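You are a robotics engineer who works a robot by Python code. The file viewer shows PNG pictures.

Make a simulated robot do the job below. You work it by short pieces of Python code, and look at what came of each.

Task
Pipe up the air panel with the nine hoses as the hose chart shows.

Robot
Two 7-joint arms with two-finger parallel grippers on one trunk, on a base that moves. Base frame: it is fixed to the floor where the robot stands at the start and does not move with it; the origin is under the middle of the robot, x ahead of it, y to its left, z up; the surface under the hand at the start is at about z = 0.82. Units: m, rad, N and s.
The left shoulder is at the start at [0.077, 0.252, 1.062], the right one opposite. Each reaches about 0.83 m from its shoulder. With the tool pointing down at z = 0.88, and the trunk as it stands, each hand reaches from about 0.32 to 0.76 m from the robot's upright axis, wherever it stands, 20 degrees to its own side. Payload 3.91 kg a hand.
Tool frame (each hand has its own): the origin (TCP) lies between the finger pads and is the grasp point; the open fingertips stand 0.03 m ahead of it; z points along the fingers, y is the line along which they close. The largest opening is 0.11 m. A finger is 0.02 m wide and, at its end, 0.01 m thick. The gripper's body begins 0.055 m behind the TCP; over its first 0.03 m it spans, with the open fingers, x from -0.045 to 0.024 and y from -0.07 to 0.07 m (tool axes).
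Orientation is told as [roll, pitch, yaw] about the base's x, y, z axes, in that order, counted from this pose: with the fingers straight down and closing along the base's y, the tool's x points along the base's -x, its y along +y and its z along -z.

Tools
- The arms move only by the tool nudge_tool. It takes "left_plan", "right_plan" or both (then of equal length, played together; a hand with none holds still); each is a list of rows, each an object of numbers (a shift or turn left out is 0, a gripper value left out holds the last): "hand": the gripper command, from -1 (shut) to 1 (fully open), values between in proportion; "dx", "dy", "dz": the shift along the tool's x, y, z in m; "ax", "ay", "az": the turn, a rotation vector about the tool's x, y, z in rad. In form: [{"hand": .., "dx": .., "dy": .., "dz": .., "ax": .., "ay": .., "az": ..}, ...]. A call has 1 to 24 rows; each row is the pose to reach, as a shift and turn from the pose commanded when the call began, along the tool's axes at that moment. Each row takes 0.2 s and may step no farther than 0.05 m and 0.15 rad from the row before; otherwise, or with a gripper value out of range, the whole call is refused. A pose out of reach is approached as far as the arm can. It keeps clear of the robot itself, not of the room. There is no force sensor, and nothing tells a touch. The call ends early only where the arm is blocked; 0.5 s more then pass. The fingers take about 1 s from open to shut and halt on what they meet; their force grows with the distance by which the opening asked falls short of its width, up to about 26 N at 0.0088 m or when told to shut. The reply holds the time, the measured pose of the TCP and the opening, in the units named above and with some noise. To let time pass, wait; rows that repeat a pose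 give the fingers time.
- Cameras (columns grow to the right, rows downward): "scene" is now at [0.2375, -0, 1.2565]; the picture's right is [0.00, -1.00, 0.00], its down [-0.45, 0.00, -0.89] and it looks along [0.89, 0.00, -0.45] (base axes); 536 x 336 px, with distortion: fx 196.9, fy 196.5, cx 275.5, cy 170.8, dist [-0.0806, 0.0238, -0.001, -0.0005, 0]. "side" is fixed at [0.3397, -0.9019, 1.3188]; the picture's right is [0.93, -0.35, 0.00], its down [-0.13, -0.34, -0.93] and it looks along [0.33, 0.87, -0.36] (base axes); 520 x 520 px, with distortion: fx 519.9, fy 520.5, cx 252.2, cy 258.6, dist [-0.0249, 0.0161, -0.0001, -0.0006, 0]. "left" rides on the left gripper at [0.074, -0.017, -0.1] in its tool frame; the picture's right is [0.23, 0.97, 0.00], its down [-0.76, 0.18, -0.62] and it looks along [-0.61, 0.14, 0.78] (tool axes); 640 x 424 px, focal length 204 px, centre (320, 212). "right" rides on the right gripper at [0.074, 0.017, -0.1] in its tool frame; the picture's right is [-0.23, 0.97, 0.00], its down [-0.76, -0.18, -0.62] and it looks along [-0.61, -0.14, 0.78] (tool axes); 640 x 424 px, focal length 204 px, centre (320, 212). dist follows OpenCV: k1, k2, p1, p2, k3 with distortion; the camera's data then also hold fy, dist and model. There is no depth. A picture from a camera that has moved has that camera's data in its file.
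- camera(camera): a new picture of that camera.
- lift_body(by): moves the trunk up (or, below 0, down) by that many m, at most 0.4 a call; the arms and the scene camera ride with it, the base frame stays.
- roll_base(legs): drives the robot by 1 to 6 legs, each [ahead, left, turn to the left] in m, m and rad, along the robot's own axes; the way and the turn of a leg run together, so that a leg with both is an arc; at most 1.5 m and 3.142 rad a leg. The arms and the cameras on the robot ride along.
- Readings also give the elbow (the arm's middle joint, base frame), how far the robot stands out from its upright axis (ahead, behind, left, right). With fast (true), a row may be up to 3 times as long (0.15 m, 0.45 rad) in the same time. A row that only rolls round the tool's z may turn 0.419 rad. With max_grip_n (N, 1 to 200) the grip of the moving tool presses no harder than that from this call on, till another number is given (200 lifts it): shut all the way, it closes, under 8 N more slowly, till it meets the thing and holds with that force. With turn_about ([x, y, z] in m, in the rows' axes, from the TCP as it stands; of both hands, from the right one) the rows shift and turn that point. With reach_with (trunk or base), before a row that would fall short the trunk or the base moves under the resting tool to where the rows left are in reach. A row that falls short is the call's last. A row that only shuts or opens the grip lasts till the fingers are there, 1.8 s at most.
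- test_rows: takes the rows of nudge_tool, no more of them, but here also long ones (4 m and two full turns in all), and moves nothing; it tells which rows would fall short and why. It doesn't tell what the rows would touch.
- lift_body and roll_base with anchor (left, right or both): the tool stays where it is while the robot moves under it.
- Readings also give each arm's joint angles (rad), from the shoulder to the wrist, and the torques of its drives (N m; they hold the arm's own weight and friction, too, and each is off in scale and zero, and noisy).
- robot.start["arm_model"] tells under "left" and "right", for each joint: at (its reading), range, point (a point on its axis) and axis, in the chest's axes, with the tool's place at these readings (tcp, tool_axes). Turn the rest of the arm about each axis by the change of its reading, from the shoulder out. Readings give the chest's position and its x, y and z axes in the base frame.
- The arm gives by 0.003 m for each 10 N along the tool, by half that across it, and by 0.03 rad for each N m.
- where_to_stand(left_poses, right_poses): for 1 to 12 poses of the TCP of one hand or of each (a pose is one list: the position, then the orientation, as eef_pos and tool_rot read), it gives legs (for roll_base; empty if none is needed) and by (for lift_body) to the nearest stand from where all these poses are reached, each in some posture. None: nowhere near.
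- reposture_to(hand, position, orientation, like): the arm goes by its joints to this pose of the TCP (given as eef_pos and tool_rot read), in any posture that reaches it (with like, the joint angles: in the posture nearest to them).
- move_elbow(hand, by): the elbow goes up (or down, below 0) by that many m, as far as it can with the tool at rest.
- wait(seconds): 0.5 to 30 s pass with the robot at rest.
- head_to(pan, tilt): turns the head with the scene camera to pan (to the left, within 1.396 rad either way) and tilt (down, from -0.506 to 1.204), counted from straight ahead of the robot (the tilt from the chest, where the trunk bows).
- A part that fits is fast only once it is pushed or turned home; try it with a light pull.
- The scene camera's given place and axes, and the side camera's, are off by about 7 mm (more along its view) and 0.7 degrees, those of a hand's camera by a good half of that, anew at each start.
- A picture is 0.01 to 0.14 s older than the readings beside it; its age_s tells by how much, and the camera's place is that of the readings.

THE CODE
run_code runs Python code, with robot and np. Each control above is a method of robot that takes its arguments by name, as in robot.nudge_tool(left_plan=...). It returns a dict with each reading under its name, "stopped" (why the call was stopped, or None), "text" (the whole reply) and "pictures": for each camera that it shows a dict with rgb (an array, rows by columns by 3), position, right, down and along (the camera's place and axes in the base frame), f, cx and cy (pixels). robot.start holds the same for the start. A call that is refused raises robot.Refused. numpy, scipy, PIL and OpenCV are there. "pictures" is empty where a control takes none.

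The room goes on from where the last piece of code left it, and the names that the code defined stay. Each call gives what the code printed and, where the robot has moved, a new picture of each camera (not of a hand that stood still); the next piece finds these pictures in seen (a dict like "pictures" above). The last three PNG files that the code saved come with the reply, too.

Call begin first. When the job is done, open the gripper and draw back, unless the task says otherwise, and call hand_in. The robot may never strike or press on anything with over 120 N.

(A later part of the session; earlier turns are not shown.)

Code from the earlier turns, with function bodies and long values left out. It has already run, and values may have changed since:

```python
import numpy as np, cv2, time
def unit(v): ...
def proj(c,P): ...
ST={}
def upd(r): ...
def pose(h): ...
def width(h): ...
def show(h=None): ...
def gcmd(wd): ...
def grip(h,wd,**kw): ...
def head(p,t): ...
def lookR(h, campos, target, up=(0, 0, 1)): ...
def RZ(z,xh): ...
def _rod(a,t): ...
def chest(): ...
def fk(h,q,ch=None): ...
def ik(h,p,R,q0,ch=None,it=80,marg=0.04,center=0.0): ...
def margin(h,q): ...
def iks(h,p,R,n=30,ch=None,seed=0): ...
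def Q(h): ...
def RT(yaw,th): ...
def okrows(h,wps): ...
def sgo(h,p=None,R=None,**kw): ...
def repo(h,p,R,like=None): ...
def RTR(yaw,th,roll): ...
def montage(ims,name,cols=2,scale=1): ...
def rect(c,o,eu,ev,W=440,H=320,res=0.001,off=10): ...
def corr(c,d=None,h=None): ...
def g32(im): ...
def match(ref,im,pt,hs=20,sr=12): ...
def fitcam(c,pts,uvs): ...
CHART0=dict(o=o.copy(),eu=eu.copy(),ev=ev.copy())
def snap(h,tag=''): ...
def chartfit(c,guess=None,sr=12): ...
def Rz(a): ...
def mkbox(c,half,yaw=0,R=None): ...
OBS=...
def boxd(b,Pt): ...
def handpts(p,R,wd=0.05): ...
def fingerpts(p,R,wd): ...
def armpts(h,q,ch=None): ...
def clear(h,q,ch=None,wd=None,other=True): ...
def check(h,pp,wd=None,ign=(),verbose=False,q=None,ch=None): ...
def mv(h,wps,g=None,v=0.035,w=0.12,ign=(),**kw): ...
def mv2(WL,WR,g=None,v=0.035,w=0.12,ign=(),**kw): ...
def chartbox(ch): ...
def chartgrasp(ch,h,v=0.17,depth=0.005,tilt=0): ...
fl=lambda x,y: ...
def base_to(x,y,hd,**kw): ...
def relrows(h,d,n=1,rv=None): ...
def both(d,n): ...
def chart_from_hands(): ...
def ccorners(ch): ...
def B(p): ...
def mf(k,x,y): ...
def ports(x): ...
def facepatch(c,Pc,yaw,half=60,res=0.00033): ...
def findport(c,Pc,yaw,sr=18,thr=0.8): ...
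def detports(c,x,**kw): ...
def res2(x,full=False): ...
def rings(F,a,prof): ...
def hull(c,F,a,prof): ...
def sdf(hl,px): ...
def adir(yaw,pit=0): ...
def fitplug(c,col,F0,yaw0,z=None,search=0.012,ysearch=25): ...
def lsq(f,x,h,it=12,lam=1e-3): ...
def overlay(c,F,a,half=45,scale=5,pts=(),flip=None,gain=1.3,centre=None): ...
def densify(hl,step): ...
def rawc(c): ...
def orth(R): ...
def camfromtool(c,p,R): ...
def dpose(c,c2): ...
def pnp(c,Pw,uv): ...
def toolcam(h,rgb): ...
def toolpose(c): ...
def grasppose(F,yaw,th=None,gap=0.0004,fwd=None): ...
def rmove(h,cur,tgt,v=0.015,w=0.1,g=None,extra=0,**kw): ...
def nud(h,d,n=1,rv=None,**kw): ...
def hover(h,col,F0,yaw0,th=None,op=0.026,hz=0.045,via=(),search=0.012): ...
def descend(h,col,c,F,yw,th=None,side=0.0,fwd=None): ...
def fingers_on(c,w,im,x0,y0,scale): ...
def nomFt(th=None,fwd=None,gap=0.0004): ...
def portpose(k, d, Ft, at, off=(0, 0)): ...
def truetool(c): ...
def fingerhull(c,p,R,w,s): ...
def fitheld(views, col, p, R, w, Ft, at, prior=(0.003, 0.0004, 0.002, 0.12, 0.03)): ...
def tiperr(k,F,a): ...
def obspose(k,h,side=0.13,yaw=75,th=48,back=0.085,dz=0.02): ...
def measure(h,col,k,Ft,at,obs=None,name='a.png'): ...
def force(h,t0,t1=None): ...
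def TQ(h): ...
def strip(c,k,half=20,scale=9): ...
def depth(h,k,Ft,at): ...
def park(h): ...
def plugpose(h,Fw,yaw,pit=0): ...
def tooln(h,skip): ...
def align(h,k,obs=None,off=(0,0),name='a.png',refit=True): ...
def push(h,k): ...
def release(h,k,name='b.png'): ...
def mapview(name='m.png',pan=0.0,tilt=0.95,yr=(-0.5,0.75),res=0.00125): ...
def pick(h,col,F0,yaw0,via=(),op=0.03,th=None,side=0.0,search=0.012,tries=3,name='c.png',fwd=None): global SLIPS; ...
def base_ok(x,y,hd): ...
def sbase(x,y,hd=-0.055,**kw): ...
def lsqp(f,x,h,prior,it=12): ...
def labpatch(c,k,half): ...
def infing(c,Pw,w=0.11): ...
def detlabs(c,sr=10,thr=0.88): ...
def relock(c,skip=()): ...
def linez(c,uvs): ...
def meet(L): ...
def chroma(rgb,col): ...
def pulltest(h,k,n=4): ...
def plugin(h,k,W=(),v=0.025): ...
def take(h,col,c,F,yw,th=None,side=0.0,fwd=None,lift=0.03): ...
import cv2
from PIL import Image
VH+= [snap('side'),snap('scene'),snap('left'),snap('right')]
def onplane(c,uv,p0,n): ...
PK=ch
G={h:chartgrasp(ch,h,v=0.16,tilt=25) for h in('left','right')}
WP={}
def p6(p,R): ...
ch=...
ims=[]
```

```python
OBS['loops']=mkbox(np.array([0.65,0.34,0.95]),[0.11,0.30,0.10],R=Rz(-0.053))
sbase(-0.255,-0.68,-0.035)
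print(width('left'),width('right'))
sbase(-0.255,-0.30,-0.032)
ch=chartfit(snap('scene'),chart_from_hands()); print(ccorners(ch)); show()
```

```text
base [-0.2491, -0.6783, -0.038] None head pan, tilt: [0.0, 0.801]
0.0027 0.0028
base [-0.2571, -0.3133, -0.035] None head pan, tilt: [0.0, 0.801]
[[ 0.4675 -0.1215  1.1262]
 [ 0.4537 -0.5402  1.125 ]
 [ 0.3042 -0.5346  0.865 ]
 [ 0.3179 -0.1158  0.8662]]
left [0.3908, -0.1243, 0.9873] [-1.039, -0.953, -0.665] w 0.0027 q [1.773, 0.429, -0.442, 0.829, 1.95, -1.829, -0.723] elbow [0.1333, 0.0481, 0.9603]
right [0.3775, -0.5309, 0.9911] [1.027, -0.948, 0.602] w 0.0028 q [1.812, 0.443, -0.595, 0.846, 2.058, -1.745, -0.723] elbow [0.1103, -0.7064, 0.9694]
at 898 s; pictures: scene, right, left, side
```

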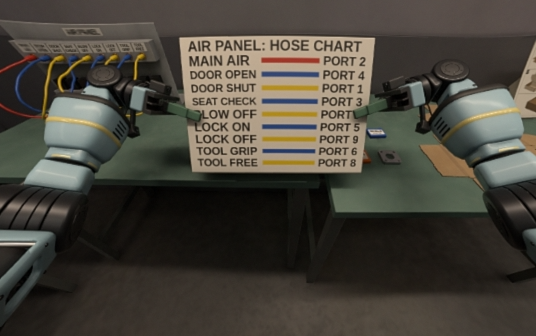

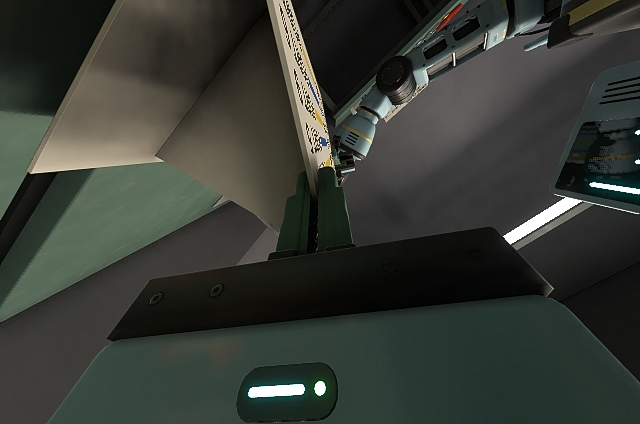

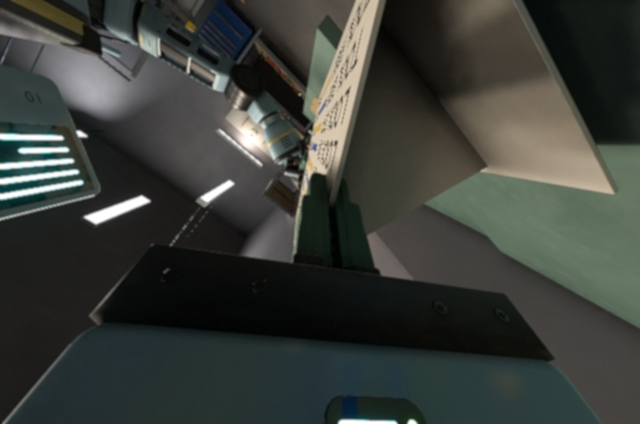

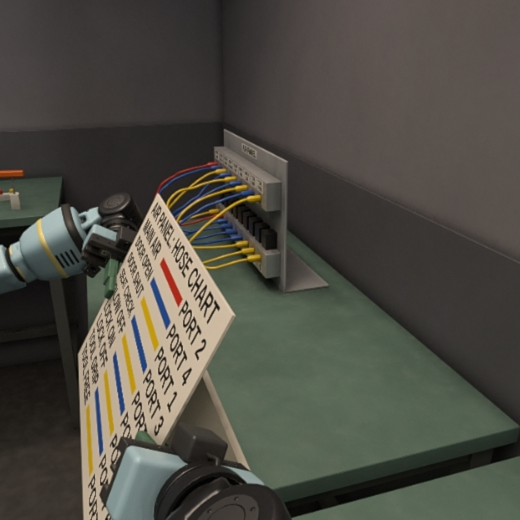

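```python
sbase(-0.245,0.10,-0.035)
ch=chartfit(snap('scene'),chart_from_hands()); cc=ccorners(ch); print(cc)
bx,by,bh=ST['robot x, y, heading']
dy=ccorners(CHART0)[:,1].mean()-cc[:,1].mean(); print('dy',dy)
sbase(-0.235,by+dy,bh)
ch=chartfit(snap('scene'),chart_from_hands()); cc=ccorners(ch); print(cc, cc.mean(0)-ccorners(CHART0).mean(0)); show()
print({h:{k:round(v,3) for k,v in clear(h,Q(h)).items() if v<0.1} for h in('left','right')})
```

```text
base [-0.2437, 0.0982, -0.04] None head pan, tilt: [0.0, 0.801]
[[ 0.4815  0.2942  1.1253]
 [ 0.4676 -0.1246  1.125 ]
 [ 0.3181 -0.1195  0.865 ]
 [ 0.3319  0.2993  0.8653]]
dy 0.1968357457105718
base [-0.2336, 0.2993, -0.041] None head pan, tilt: [0.0, 0.801]
[[0.4902 0.4894 1.1249]
 [0.476  0.0706 1.1249]
 [0.3265 0.0757 0.8649]
 [0.3406 0.4945 0.8649]] [-0.1973 -0.0016  0.0381]
left [0.4137, 0.4849, 0.9851] [-1.043, -0.952, -0.658] w 0.0027 q [1.768, 0.429, -0.44, 0.836, 1.951, -1.826, -0.721] elbow [0.1554, 0.6623, 0.957]
right [0.4003, 0.0793, 0.9924] [1.025, -0.945, 0.604] w 0.0028 q [1.813, 0.443, -0.597, 0.845, 2.058, -1.747, -0.723] elbow [0.1268, -0.097, 0.9684]
{'left': {'arm-loops': 0.047, 'hand-loops': 0.031}, 'right': {'hand-loops': 0.032, 'fing-loops': 0.096}}
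at 905 s; pictures: scene, right, left, side
```

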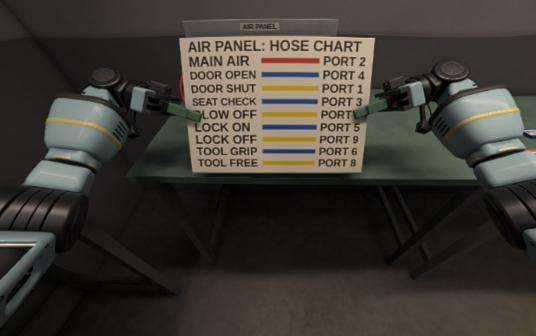

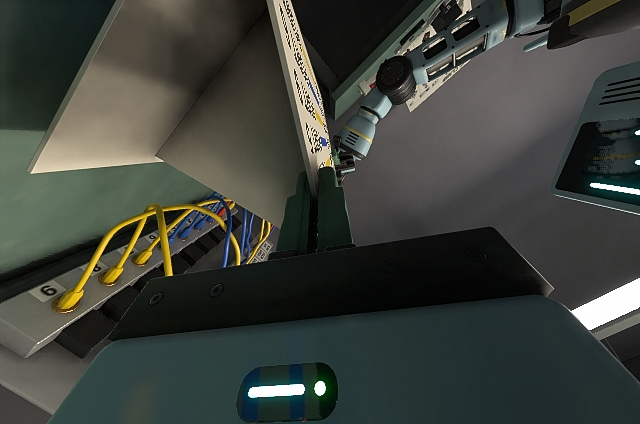

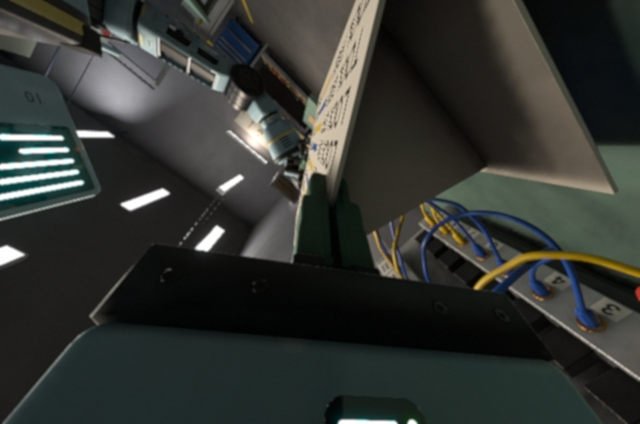

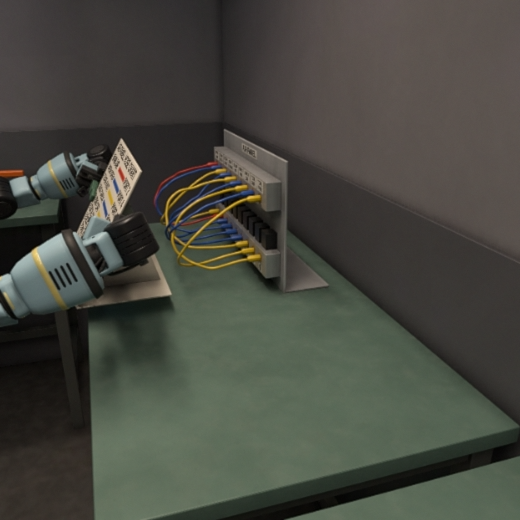

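```python
both(np.array([0,0,-0.030]),6)
ch=chartfit(snap('scene'),chart_from_hands()); cc=ccorners(ch); print(cc, cc.mean(0)-ccorners(CHART0).mean(0))
print({h:{k:round(v,3) for k,v in clear(h,Q(h)).items() if v<0.1} for h in('left','right')})
LOOPS=OBS.pop('loops')
bx,by,bh=ST['robot x, y, heading']
sbase(bx+0.055,by,bh)
ch=chartfit(snap('scene'),chart_from_hands()); cc=ccorners(ch); print(cc, cc.mean(0)-ccorners(CHART0).mean(0)); show()
```

```text
[[0.4896 0.4912 1.0937]
 [0.476  0.0724 1.0953]
 [0.3261 0.0762 0.8354]
 [0.3397 0.495  0.8338]] [-0.1978 -0.0005  0.0078]
{'left': {'hand-table': 0.072, 'arm-ltable': 0.098, 'arm-loops': 0.049, 'hand-loops': 0.033}, 'right': {'hand-table': 0.081, 'hand-loops': 0.033, 'fing-loops': 0.098}}
base [-0.1783, 0.2961, -0.04] None head pan, tilt: [0.0, 0.801]
[[0.5454 0.4889 1.0937]
 [0.5312 0.0701 1.095 ]
 [0.3815 0.0744 0.8351]
 [0.3957 0.4932 0.8338]] [-0.1422 -0.0025  0.0076]
left [0.4691, 0.484, 0.9542] [-1.045, -0.957, -0.658] w 0.0027 q [1.714, 0.428, -0.436, 0.834, 1.936, -1.813, -0.775] elbow [0.2063, 0.6599, 0.9415]
right [0.4548, 0.0782, 0.9605] [1.02, -0.944, 0.609] w 0.0028 q [1.765, 0.44, -0.595, 0.841, 2.039, -1.738, -0.773] elbow [0.1794, -0.0985, 0.9567]
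at 908 s; pictures: scene, right, left, side
```

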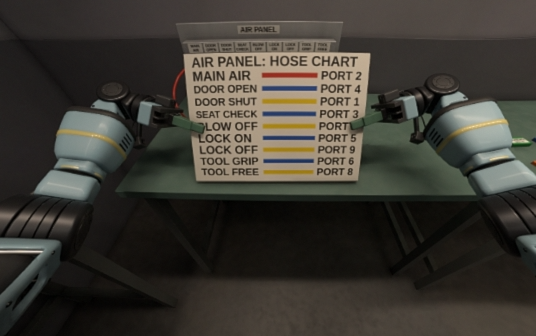

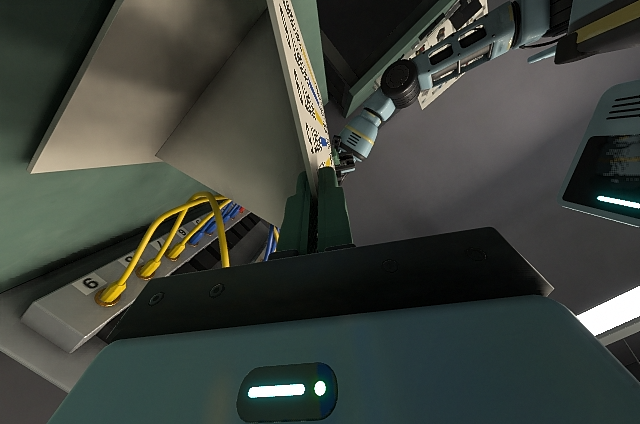

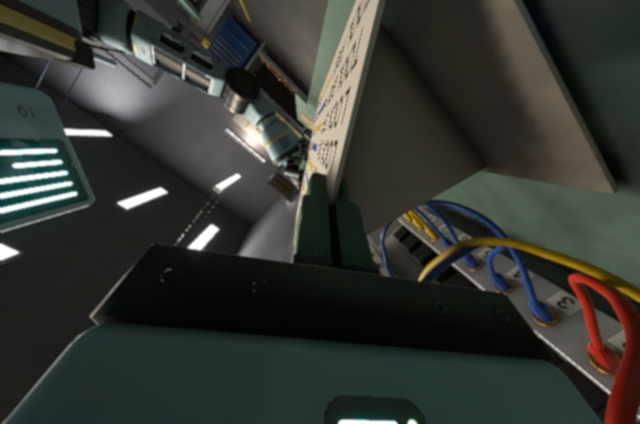

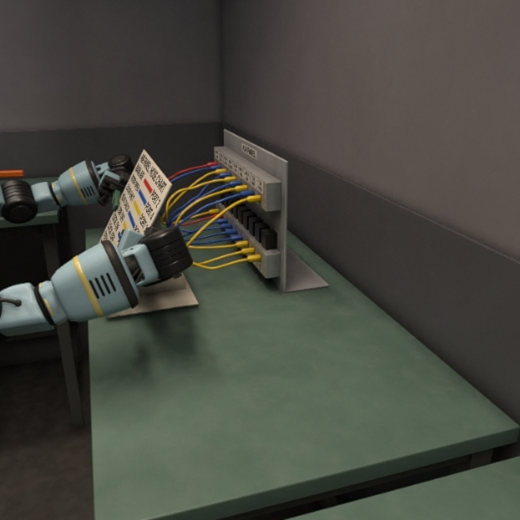

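```python
T0={h:TQ(h) for h in('left','right')}
for i in range(4):
    both(np.array([0,0,-0.002]),1)
    ch=chartfit(snap('scene'),chart_from_hands()); cc=ccorners(ch)
    F={h:force(h,T0[h]) for h in T0}
    print(i,(cc-ccorners(CHART0))[:,2].round(4),{h:F[h].round(1) for h in F})
    if max(abs(F[h][2]) for h in F)>5: break
```

```text
0 [0.0056 0.005  0.0049 0.0055] {'left': array([-0.6,  0.5,  0.3]), 'right': array([ 0.1, -0.9, -1.2])}
1 [0.0034 0.0032 0.0032 0.0034] {'left': array([-0.4,  0.5,  0.6]), 'right': array([-0.5, -0.4, -1.2])}
2 [0.0017 0.0014 0.0013 0.0016] {'left': array([-1. ,  0.2,  0.6]), 'right': array([ 0.1, -0.4, -1.4])}
3 [-0.0002  0.      0.     -0.0002] {'left': array([-1.2,  0.4, -1.2]), 'right': array([-1.1, -0.6, -4.7])}
at 911 s; pictures: scene, right, left, side
```

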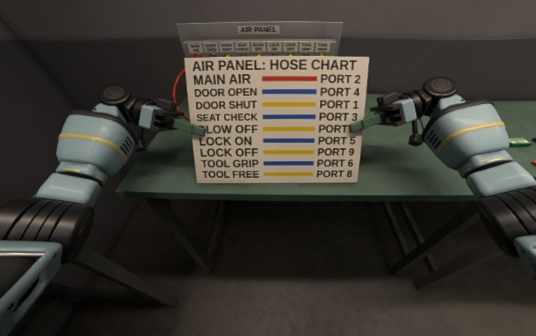

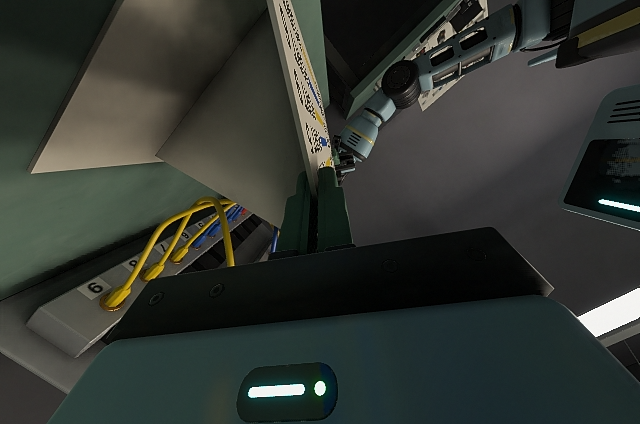

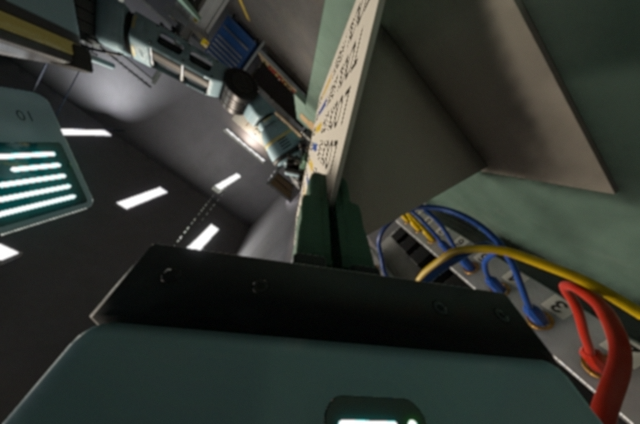

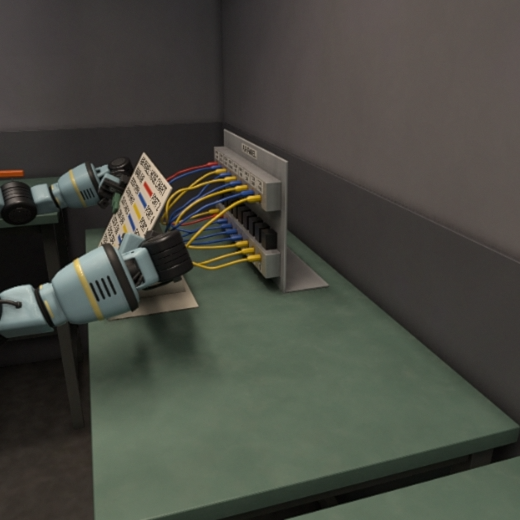

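```python
upd(robot.nudge_tool(left_plan=[{'hand':gcmd(0.012)}],right_plan=[{'hand':gcmd(0.012)}]))
upd(robot.nudge_tool(left_plan=[{'hand':gcmd(0.032)}],right_plan=[{'hand':gcmd(0.032)}]))
ch=chartfit(snap('scene'),ch); print(ccorners(ch)-ccorners(CHART0))
OBS['chart']=chartbox(ch)
W={}
for h,s in(('left',1),('right',-1)):
    p,R=pose(h); a=p-s*0.055*ch['eu']+0.004*ch['ev']*0
    W[h]=[(a,R),(a+np.array([-0.09,0,0.05]),R)]
mv2(W['left'],W['right'],v=0.015,ign=('fing-chart',))
ch=chartfit(snap('scene'),ch); print(ccorners(ch)-ccorners(CHART0)); OBS['chart']=chartbox(ch)
show()
```

```text
[[-0.1415 -0.0026 -0.0003]
 [-0.1427 -0.0026 -0.0001]
 [-0.1427 -0.0023 -0.    ]
 [-0.1416 -0.0023 -0.0003]]
TOO NEAR left {'arm-ltable': 0.02}
Traceback (most recent call last):
  File "code125", line 9, in <module>
    mv2(W['left'],W['right'],v=0.015,ign=('fing-chart',))
    ~~~^^^^^^^^^^^^^^^^^^^^^^^^^^^^^^^^^^^^^^^^^^^^^^^^^^
RuntimeError: move not made
at 912 s; pictures: scene, right, left, side
```

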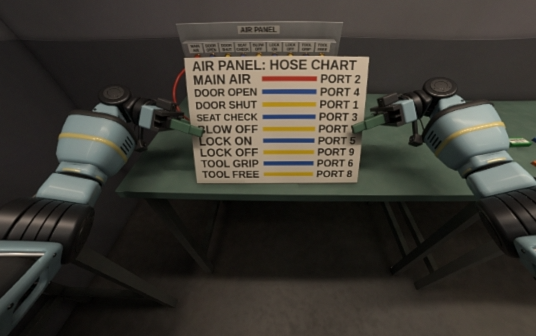

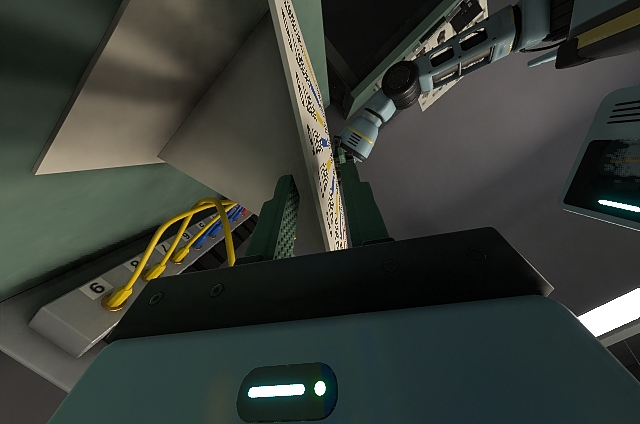

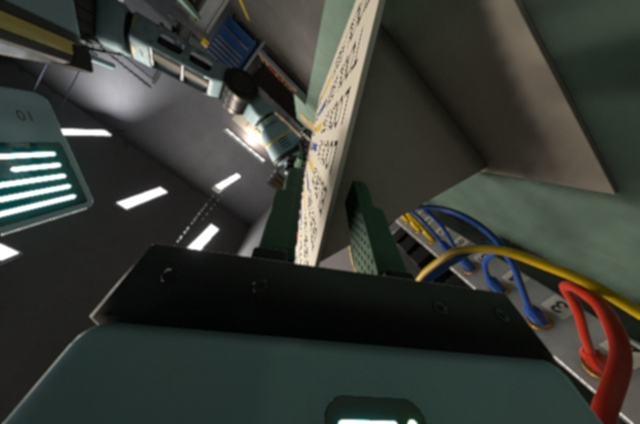

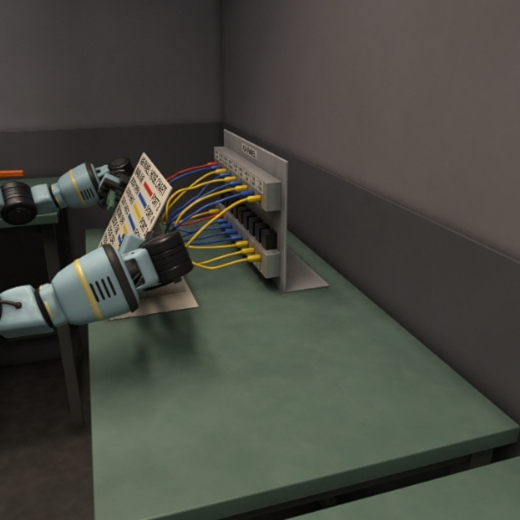

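```python
mv2(W['left'][:1],W['right'][:1],v=0.015,ign=('fing-chart',))
print({h:{k:round(v,3) for k,v in clear(h,Q(h)).items() if v<0.1} for h in('left','right')})
ch=chartfit(snap('scene'),ch); print(ccorners(ch)-ccorners(CHART0)); OBS['chart']=chartbox(ch)
show()
```

```text
{'left': {'hand-table': 0.063, 'fing-table': 0.096, 'arm-ltable': 0.098, 'hand-chart': 0.085, 'fing-chart': 0.022}, 'right': {'hand-table': 0.072, 'hand-chart': 0.082, 'fing-chart': 0.022}}
[[-0.1416 -0.0026 -0.0001]
 [-0.1427 -0.0026  0.0001]
 [-0.1428 -0.0023  0.0001]
 [-0.1416 -0.0023 -0.0001]]
left [0.4705, 0.5417, 0.9461] [-1.05, -0.956, -0.652] w 0.032 q [1.765, 0.473, -0.422, 0.66, 1.916, -1.927, -0.897] elbow [0.21, 0.6723, 0.9607]
right [0.4541, 0.0231, 0.9521] [1.02, -0.944, 0.612] w 0.0317 q [1.801, 0.476, -0.576, 0.689, 2.023, -1.859, -0.88] elbow [0.179, -0.1083, 0.9667]
at 913 s; pictures: scene, right, left, side
```

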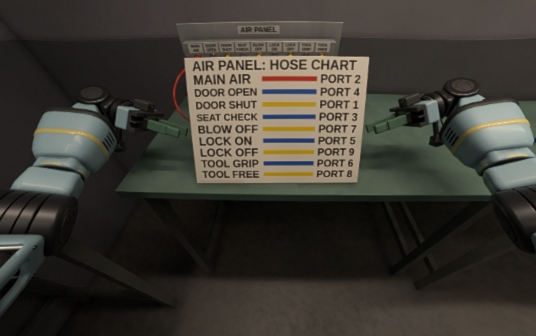

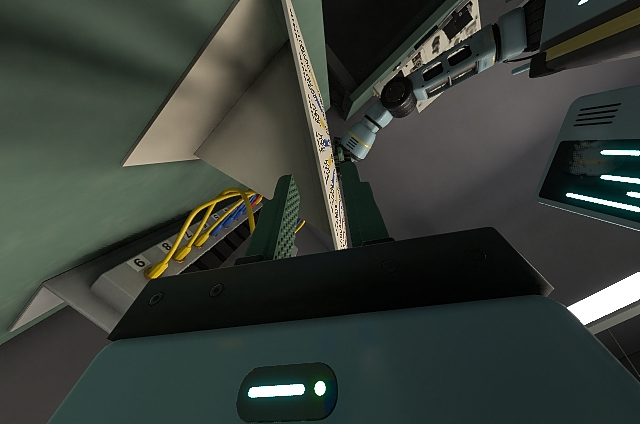

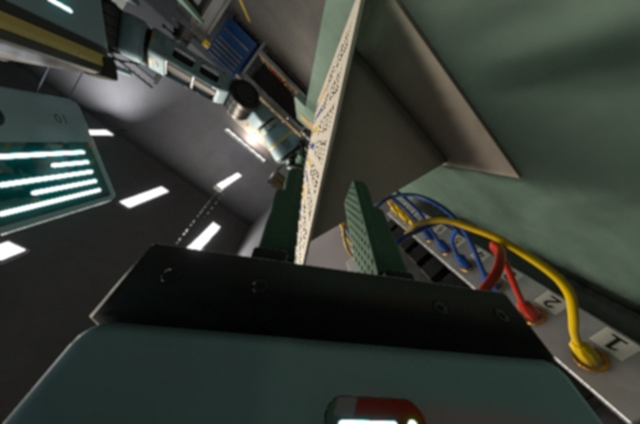

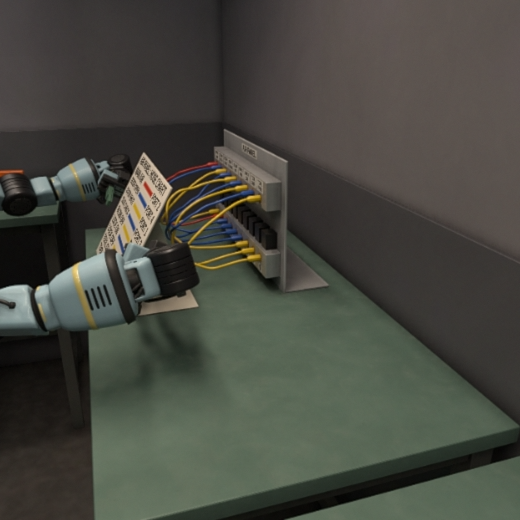

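```python
bx,by,bh=ST['robot x, y, heading']
sbase(bx-0.085,by,bh)
print({h:{k:round(v,3) for k,v in clear(h,Q(h)).items() if v<0.1} for h in('left','right')})
sbase(bx-0.15,by-0.10,bh)
print({h:{k:round(v,3) for k,v in clear(h,Q(h)).items() if v<0.1} for h in('left','right')})
ch=chartfit(snap('scene'),ch); print(ccorners(ch)-ccorners(CHART0)); OBS['chart']=chartbox(ch)
show()
```

```text
base path too near left {'fing-chart': 0.018}
base path too near right {'fing-chart': 0.018}
base path too near left {'fing-chart': 0.018}
base path too near right {'fing-chart': 0.018}
Traceback (most recent call last):
  File "code127", line 2, in <module>
    sbase(bx-0.085,by,bh)
    ~~~~~^^^^^^^^^^^^^^^^
  File "code62", line 12, in sbase
    if not base_ok(x,y,hd): raise RuntimeError('base move not made')
                            ^^^^^^^^^^^^^^^^^^^^^^^^^^^^^^^^^^^^^^^^
RuntimeError: base move not made
at 913 s; pictures: none, as the robot has not moved
```

```python
W={h:[(pose(h)[0]-s*0.008*ch['eu']+np.array([-0.004,0,0]),pose(h)[1])] for h,s in(('left',1),('right',-1))}
mv2(W['left'],W['right'],v=0.015,ign=('fing-chart',))
sbase(bx-0.085,by,bh)
print({h:{k:round(v,3) for k,v in clear(h,Q(h)).items() if v<0.1} for h in('left','right')})
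sbase(bx-0.15,by-0.10,bh)
print({h:{k:round(v,3) for k,v in clear(h,Q(h)).items() if v<0.1} for h in('left','right')})
ch=chartfit(snap('scene'),ch); print(ccorners(ch)-ccorners(CHART0)); OBS['chart']=chartbox(ch)
show()
```

```text
base [-0.2612, 0.2952, -0.039] None head pan, tilt: [0.0, 0.801]
{'left': {'hand-table': 0.063, 'fing-table': 0.096, 'arm-ltable': 0.095, 'hand-chart': 0.089, 'fing-chart': 0.051}, 'right': {'hand-table': 0.071, 'hand-chart': 0.093, 'fing-chart': 0.054}}
base [-0.3268, 0.1994, -0.043] None head pan, tilt: [0.0, 0.801]
{'left': {'hand-table': 0.081, 'hand-chart': 0.054, 'fing-chart': 0.09}, 'right': {'hand-table': 0.079}}
[[-0.142  -0.0022 -0.0003]
 [-0.143  -0.0021  0.0001]
 [-0.1434 -0.002   0.0003]
 [-0.1424 -0.002  -0.    ]]
left [0.316, 0.4507, 0.9467] [-1.047, -0.955, -0.654] w 0.032 q [1.751, 0.49, -0.414, 0.688, 1.925, -1.934, -0.885] elbow [0.0508, 0.5824, 0.9583]
right [0.2996, -0.0824, 0.9533] [1.019, -0.945, 0.612] w 0.0317 q [1.792, 0.494, -0.569, 0.702, 2.026, -1.869, -0.878] elbow [0.0272, -0.2101, 0.9663]
at 918 s; pictures: scene, right, left, side
```

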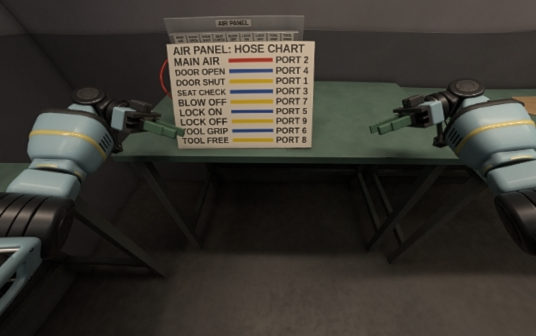

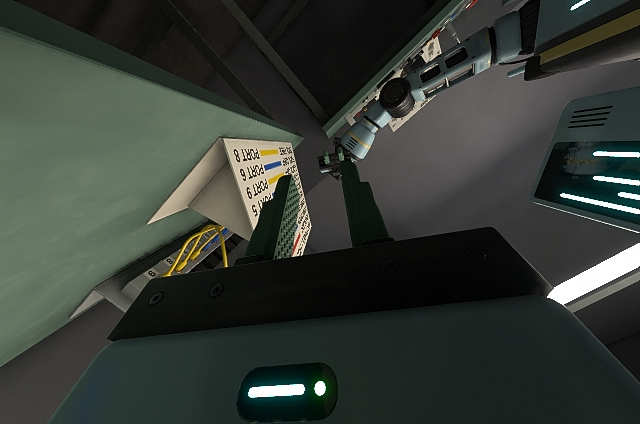

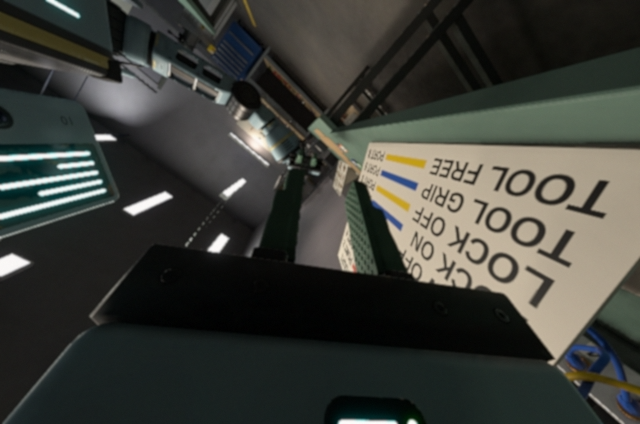

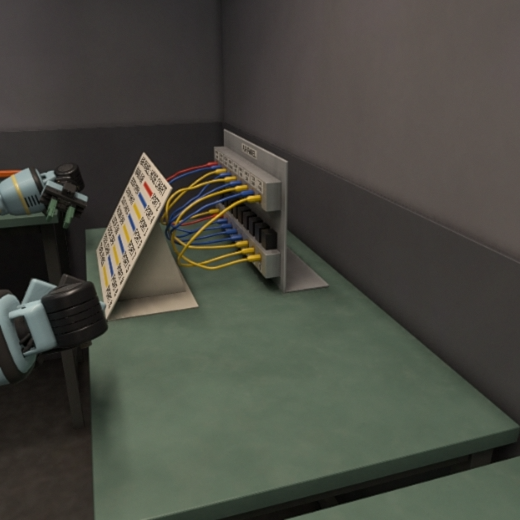

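```python
sbase(-0.33,0.08,-0.043)
mv2([(B([0.58,0.27,1.02]),pose('left')[1]),(B([0.55,0.22,0.98]),RT(-1.6,55))],[(B([0.56,-0.29,1.03]),pose('right')[1]),(B([0.44,-0.33,1.03]),RT(22,35))],v=0.025,w=0.1)
grip('left',0.105)
en=np.cross(ch['eu'],ch['ev'])
def pushpose(ch,gap,u=0.2125,v=0.23):
    R=RT(-1.6,55); en=np.cross(ch['eu'],ch['ev']); return ch['o']+u*ch['eu']+v*ch['ev']-0.03*R[:,2]-gap*en,R
print(pushpose(ch,0.02)); show()
```

```text
base [-0.3342, 0.0797, -0.043] None head pan, tilt: [0.0, 0.801]
(array([0.3816, 0.2893, 0.9157]), array([[-0.5734,  0.0279,  0.8188],
       [ 0.016 ,  0.9996, -0.0229],
       [-0.8192, -0.    , -0.5736]]))
left [0.2251, 0.2767, 0.9815] [-0.002, -0.962, -0.027] w 0.1049 q [1.567, 0.759, -0.74, 2.299, 0.557, -1.733, 0.993] elbow [-0.007, 0.5345, 0.9282]
right [0.0921, -0.269, 1.0296] [0.0, -0.618, 0.388] w 0.0317 q [1.56, 1.339, -0.403, 2.292, 1.593, -1.546, 0.452] elbow [-0.1951, -0.5018, 1.0246]
at 926 s; pictures: scene, right, left, side
```

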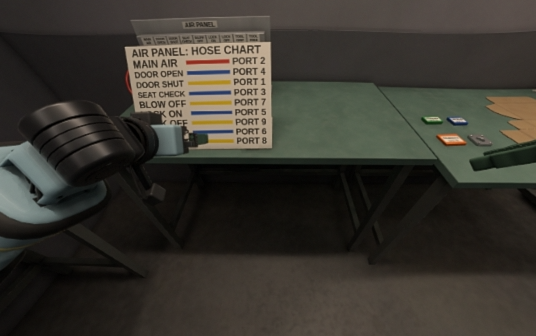

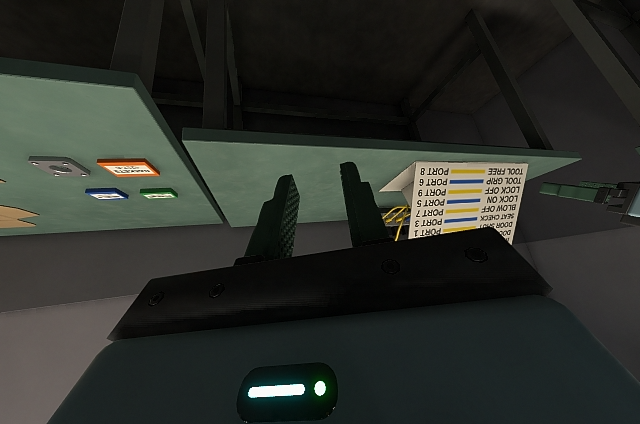

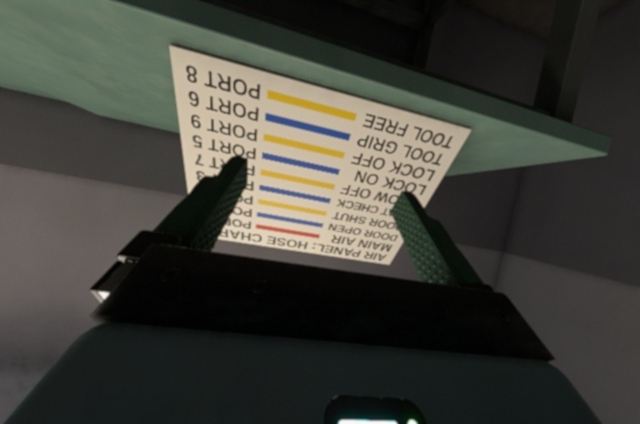

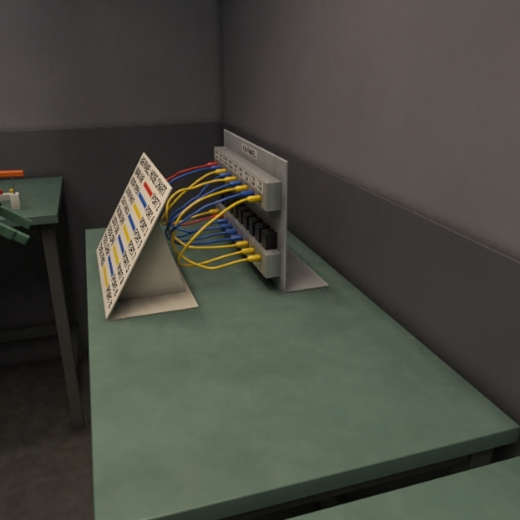

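```python
sbase(-0.20,0.08,-0.043)
head(0.28,0.8)
ch=chartfit(snap('scene'),ch); print(ch['n'],ccorners(ch)-ccorners(CHART0))
del OBS['chart']
mv('left',[pushpose(ch,0.03),pushpose(ch,0.008)],v=0.015)
PD=unit(np.array([-CHART0['eu'][1],CHART0['eu'][0],0])); print(PD)
def off(ch): 
    d=ccorners(ch)-ccorners(CHART0); return dict(mid=(1000*d.mean(0)).round(1),yaw=round(np.degrees(np.arctan2(ch['eu'][0],-ch['eu'][1])+0.0275),1),tilt=round(np.degrees(np.arcsin(-ch['ev'][2]))-60,1),n=ch['n'],rms=round(ch['rms'],2))
SIDE=[]
def sidecrop(c): return np.array(Image.fromarray(c['rgb']).crop((90,120,320,330)).resize((690,630),Image.LANCZOS))
def step(d,n=2):
    global ch
    nud('left',d*PD,n)
    g=dict(ch); g['o']=ch['o']+0.5*d*PD
    c=chartfit(snap('left'),g); 
    if c is not None and c['rms']<1.0: ch=c
    print(off(c) if c else None,force('left',T0L).round(1),pose('left')[0])
T0L=TQ('left')
for i in range(5): step(0.01)
SIDE.append(sidecrop(snap('side'))); Image.fromarray(SIDE[-1]).save('a.png')
```

```text
base [-0.1957, 0.0768, -0.046] None head pan, tilt: [0.0, 0.801]
58 [[-0.1423 -0.003  -0.0001]
 [-0.1431 -0.003  -0.0002]
 [-0.1432 -0.0026 -0.0001]
 [-0.1424 -0.0027  0.    ]]
[ 0.9996 -0.0275  0.    ]
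{'mid': array([-142.9,   -3.9,    0.9]), 'yaw': np.float64(-0.0), 'tilt': np.float64(0.2), 'n': 24, 'rms': 0.4} [ 0.6 -0.2  0.3] [0.401  0.2884 0.9082]
{'mid': array([-133. ,   -3.6,    0.6]), 'yaw': np.float64(0.4), 'tilt': np.float64(0.2), 'n': 23, 'rms': 0.35} [ 2.3 -0.1 -1.9] [0.412  0.2881 0.9099]
{'mid': array([-121. ,   -5.2,    1.3]), 'yaw': np.float64(0.4), 'tilt': np.float64(0.0), 'n': 23, 'rms': 0.35} [0.2 0.2 1.3] [0.4221 0.2879 0.9095]
{'mid': array([-112.5,   -5.4,   -0.1]), 'yaw': np.float64(0.4), 'tilt': np.float64(0.1), 'n': 23, 'rms': 0.36} [ 1.1 -0.4 -0.7] [0.4315 0.2855 0.9098]
{'mid': array([-103.3,   -6.7,    1.1]), 'yaw': np.float64(0.2), 'tilt': np.float64(0.1), 'n': 23, 'rms': 0.34} [-0.1 -0.1  0.6] [0.4405 0.2874 0.9097]
at 934 s; pictures: scene, right, left, side, a.png
```

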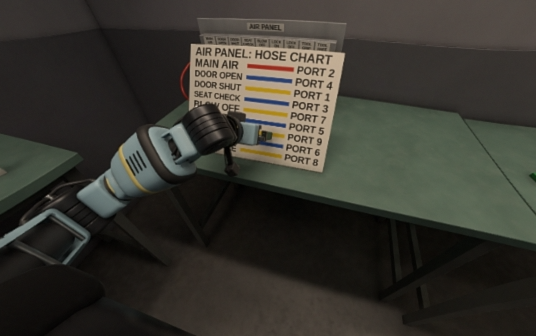

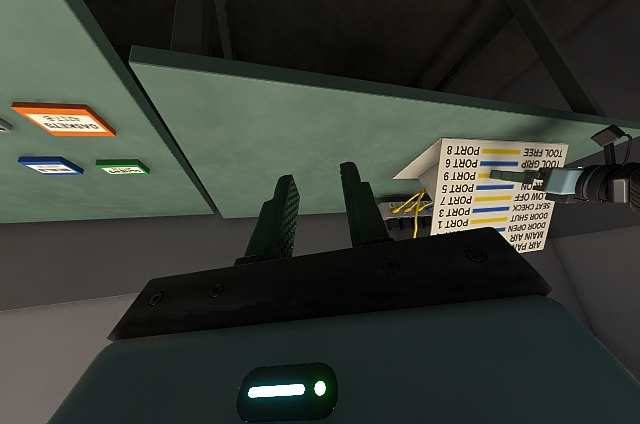

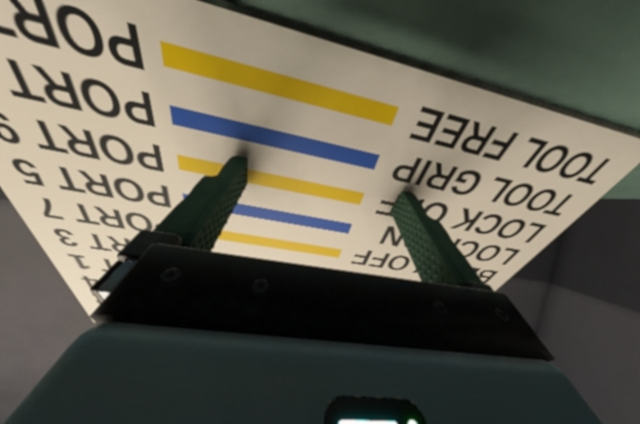

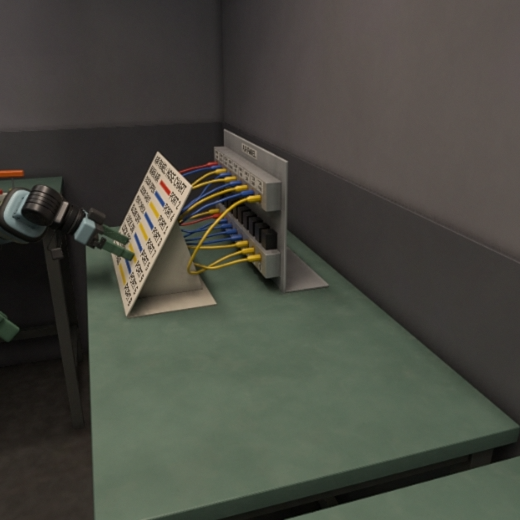

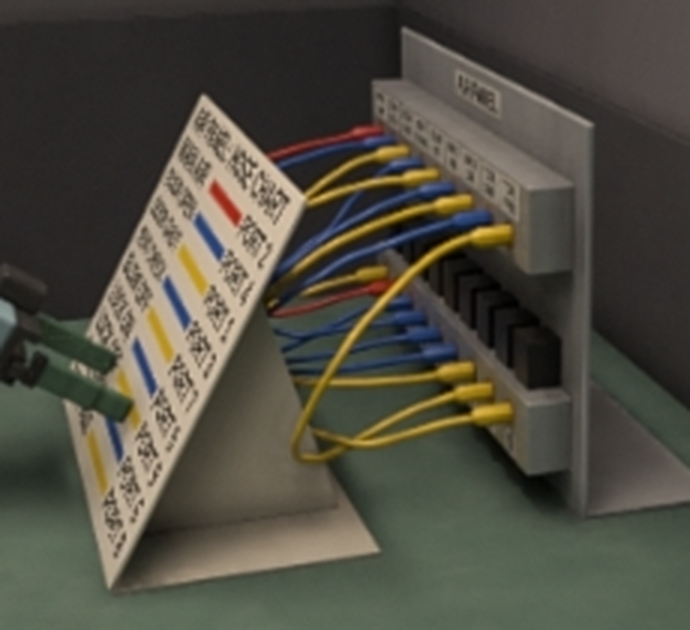

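```python
for i in range(3): step(0.01)
c=snap('side'); SIDE.append(sidecrop(c)); Image.fromarray(np.hstack([sidecrop(VH[3]),SIDE[-1]])).save('a.png')
cs=chartfit(snap('scene'),ch); print('scene',off(cs))
```

```text
{'mid': array([-94.4,  -6.9,   0.6]), 'yaw': np.float64(0.4), 'tilt': np.float64(0.1), 'n': 23, 'rms': 0.35} [ 2.3 -0.2 -0.4] [0.4509 0.2861 0.9111]
{'mid': array([-83.1,  -5.7,  -1.3]), 'yaw': np.float64(0.3), 'tilt': np.float64(0.1), 'n': 23, 'rms': 0.34} [ 0.4  0.5 -0.5] [0.4624 0.2856 0.9097]
{'mid': array([-74.6,  -7. ,  -0.7]), 'yaw': np.float64(0.2), 'tilt': np.float64(0.1), 'n': 23, 'rms': 0.35} [ 1.   0.3 -1.3] [0.4714 0.2857 0.9107]
scene {'mid': array([-74.6,  -5.4,   0.1]), 'yaw': np.float64(0.2), 'tilt': np.float64(0.1), 'n': 63, 'rms': 0.04}
at 937 s; pictures: scene, left, side, a.png
```

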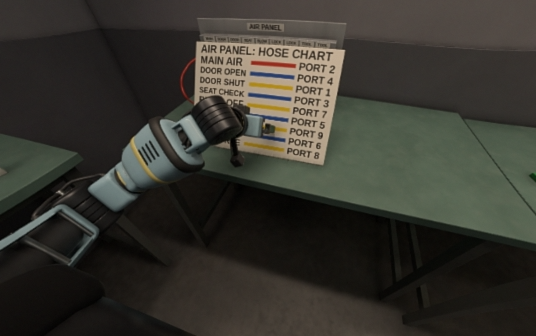

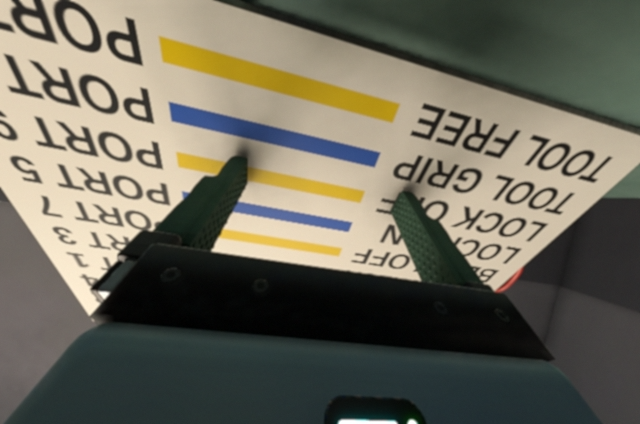

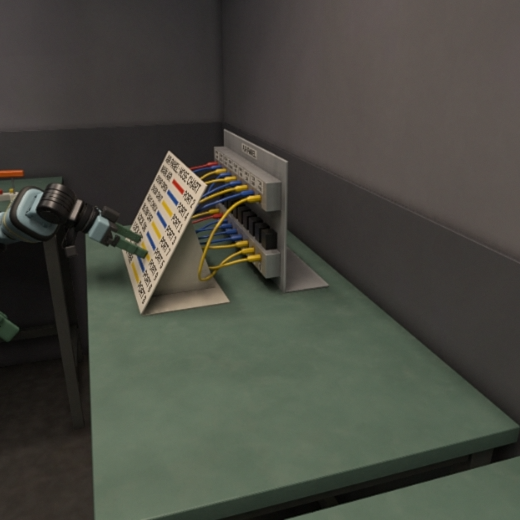

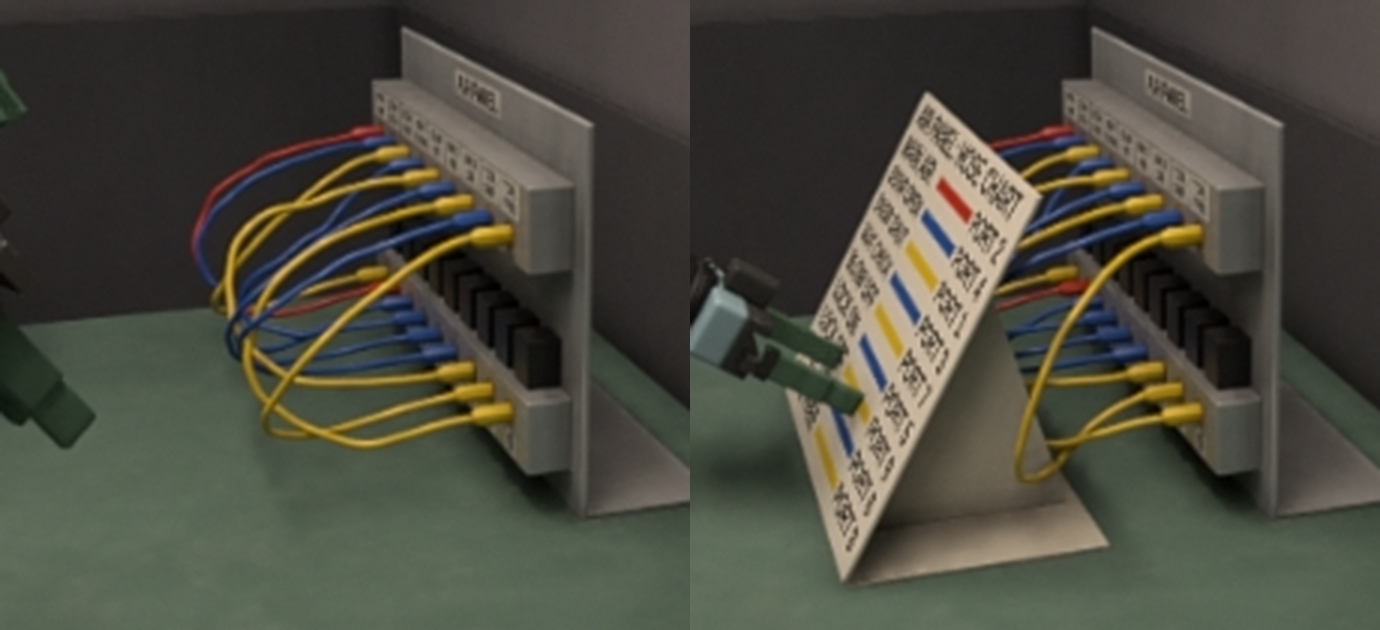

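```python
for i in range(4):
    step(0.009)
    if force('left',T0L)[0]>5: break
c=snap('side'); SIDE.append(sidecrop(c)); Image.fromarray(np.hstack([sidecrop(VH[3]),SIDE[-1]])).save('a.png')
cs=chartfit(snap('scene'),ch); print('scene',off(cs))
```

```text
{'mid': array([-65. ,  -5.6,   0.3]), 'yaw': np.float64(0.2), 'tilt': np.float64(0.1), 'n': 23, 'rms': 0.35} [1.1 0.6 0.3] [0.4791 0.2867 0.9104]
{'mid': array([-56.8,  -8.6,   0.2]), 'yaw': np.float64(0.2), 'tilt': np.float64(0.1), 'n': 23, 'rms': 0.36} [-1.5  0.9  0.6] [0.4893 0.2856 0.9105]
{'mid': array([-48.5,  -8. ,  -0.2]), 'yaw': np.float64(0.3), 'tilt': np.float64(0.1), 'n': 23, 'rms': 0.35} [2.1 1.1 0.8] [0.4974 0.2855 0.911 ]
{'mid': array([-41.3,  -6.8,  -0.1]), 'yaw': np.float64(0.3), 'tilt': np.float64(0.1), 'n': 23, 'rms': 0.36} [ 1.5  1.2 -0.7] [0.5039 0.2868 0.912 ]
scene {'mid': array([-42. ,  -5.8,  -0. ]), 'yaw': np.float64(0.3), 'tilt': np.float64(-0.0), 'n': 63, 'rms': 0.04}
at 940 s; pictures: scene, left, side, a.png
```

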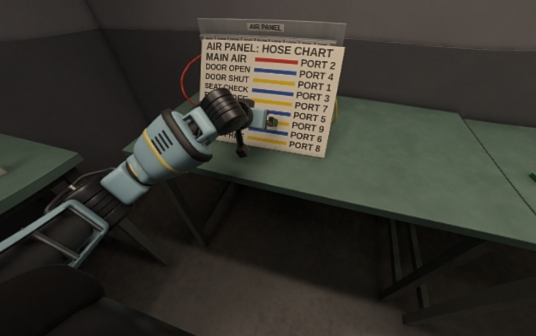

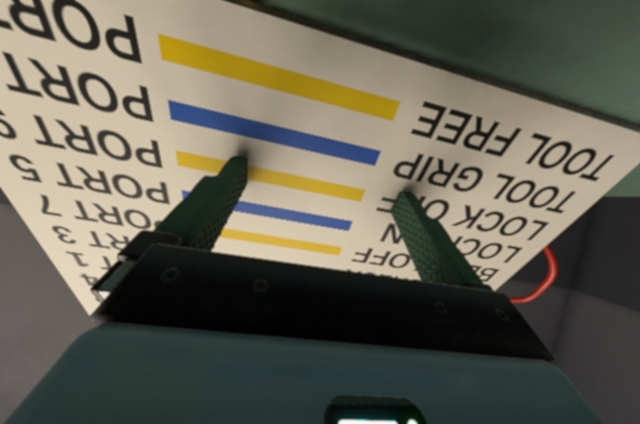

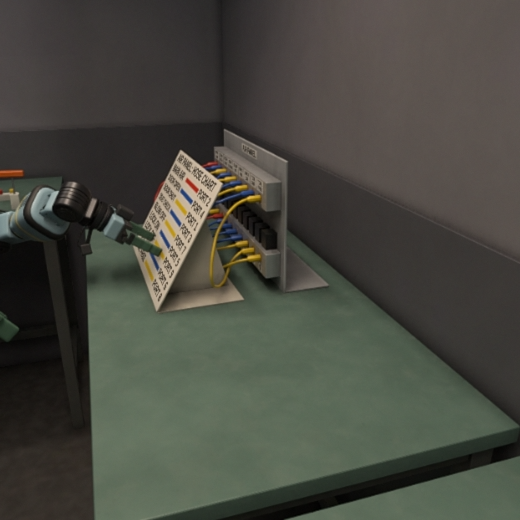

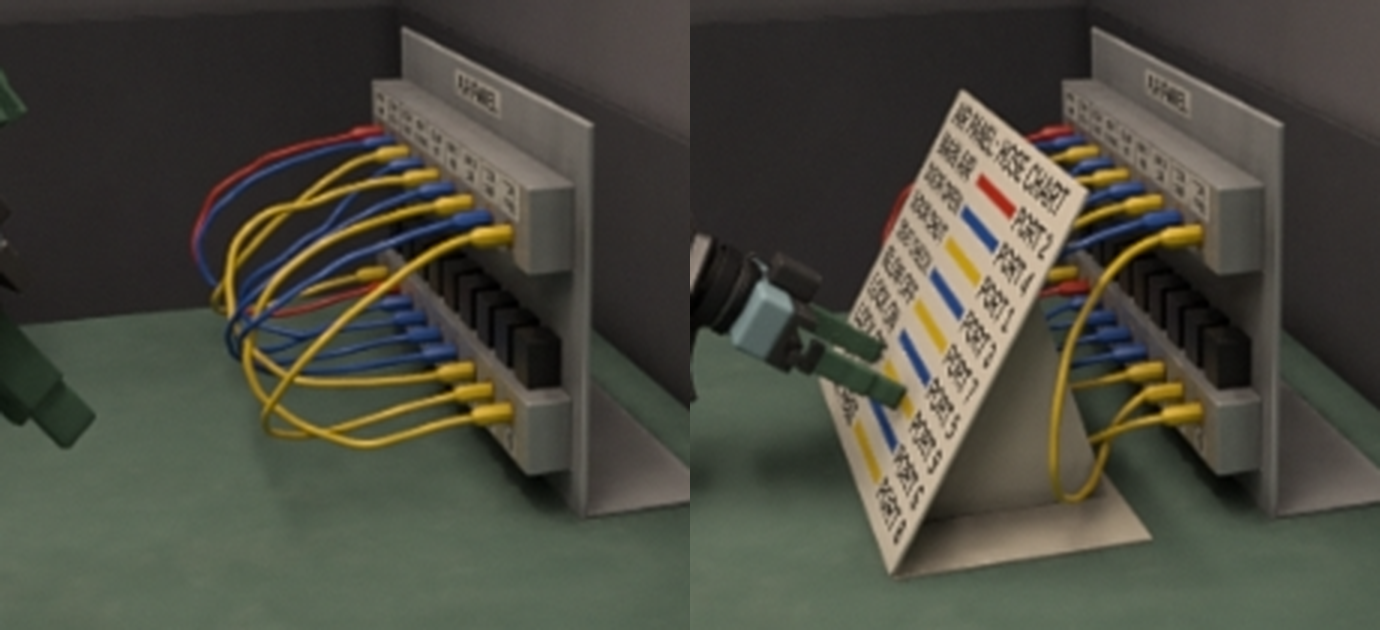

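```python
step(0.007)
cs=chartfit(snap('scene'),ch); print('pushed',off(cs))
nud('left',-0.006*PD,2); cs=chartfit(snap('scene'),cs); print('eased',off(cs))
nud('left',-0.05*PD+np.array([0,0,0.02]),3); cs=chartfit(snap('scene'),cs); print('off',off(cs))
upd(robot.wait(seconds=10)); cs=chartfit(snap('scene'),cs); print('10 s later',off(cs))
ch=cs; OBS['chart']=chartbox(ch)
c=snap('side'); SIDE.append(sidecrop(c)); Image.fromarray(np.hstack([sidecrop(VH[3]),SIDE[-1]])).save('a.png')
```

```text
{'mid': array([-33.9,  -7. ,   0.7]), 'yaw': np.float64(0.3), 'tilt': np.float64(0.2), 'n': 23, 'rms': 0.37} [ 2.9  0.8 -1.9] [0.5113 0.2846 0.9116]
pushed {'mid': array([-34.4,  -6.1,  -0.1]), 'yaw': np.float64(0.4), 'tilt': np.float64(0.0), 'n': 62, 'rms': 0.04}
eased {'mid': array([-35.1,  -5.7,  -0. ]), 'yaw': np.float64(0.4), 'tilt': np.float64(0.1), 'n': 63, 'rms': 0.04}
off {'mid': array([-35.1,  -5.8,  -0.2]), 'yaw': np.float64(0.4), 'tilt': np.float64(0.0), 'n': 63, 'rms': 0.04}
10 s later {'mid': array([-35.2,  -5.7,  -0.1]), 'yaw': np.float64(0.4), 'tilt': np.float64(0.0), 'n': 63, 'rms': 0.04}
at 952 s; pictures: scene, left, side, a.png
```

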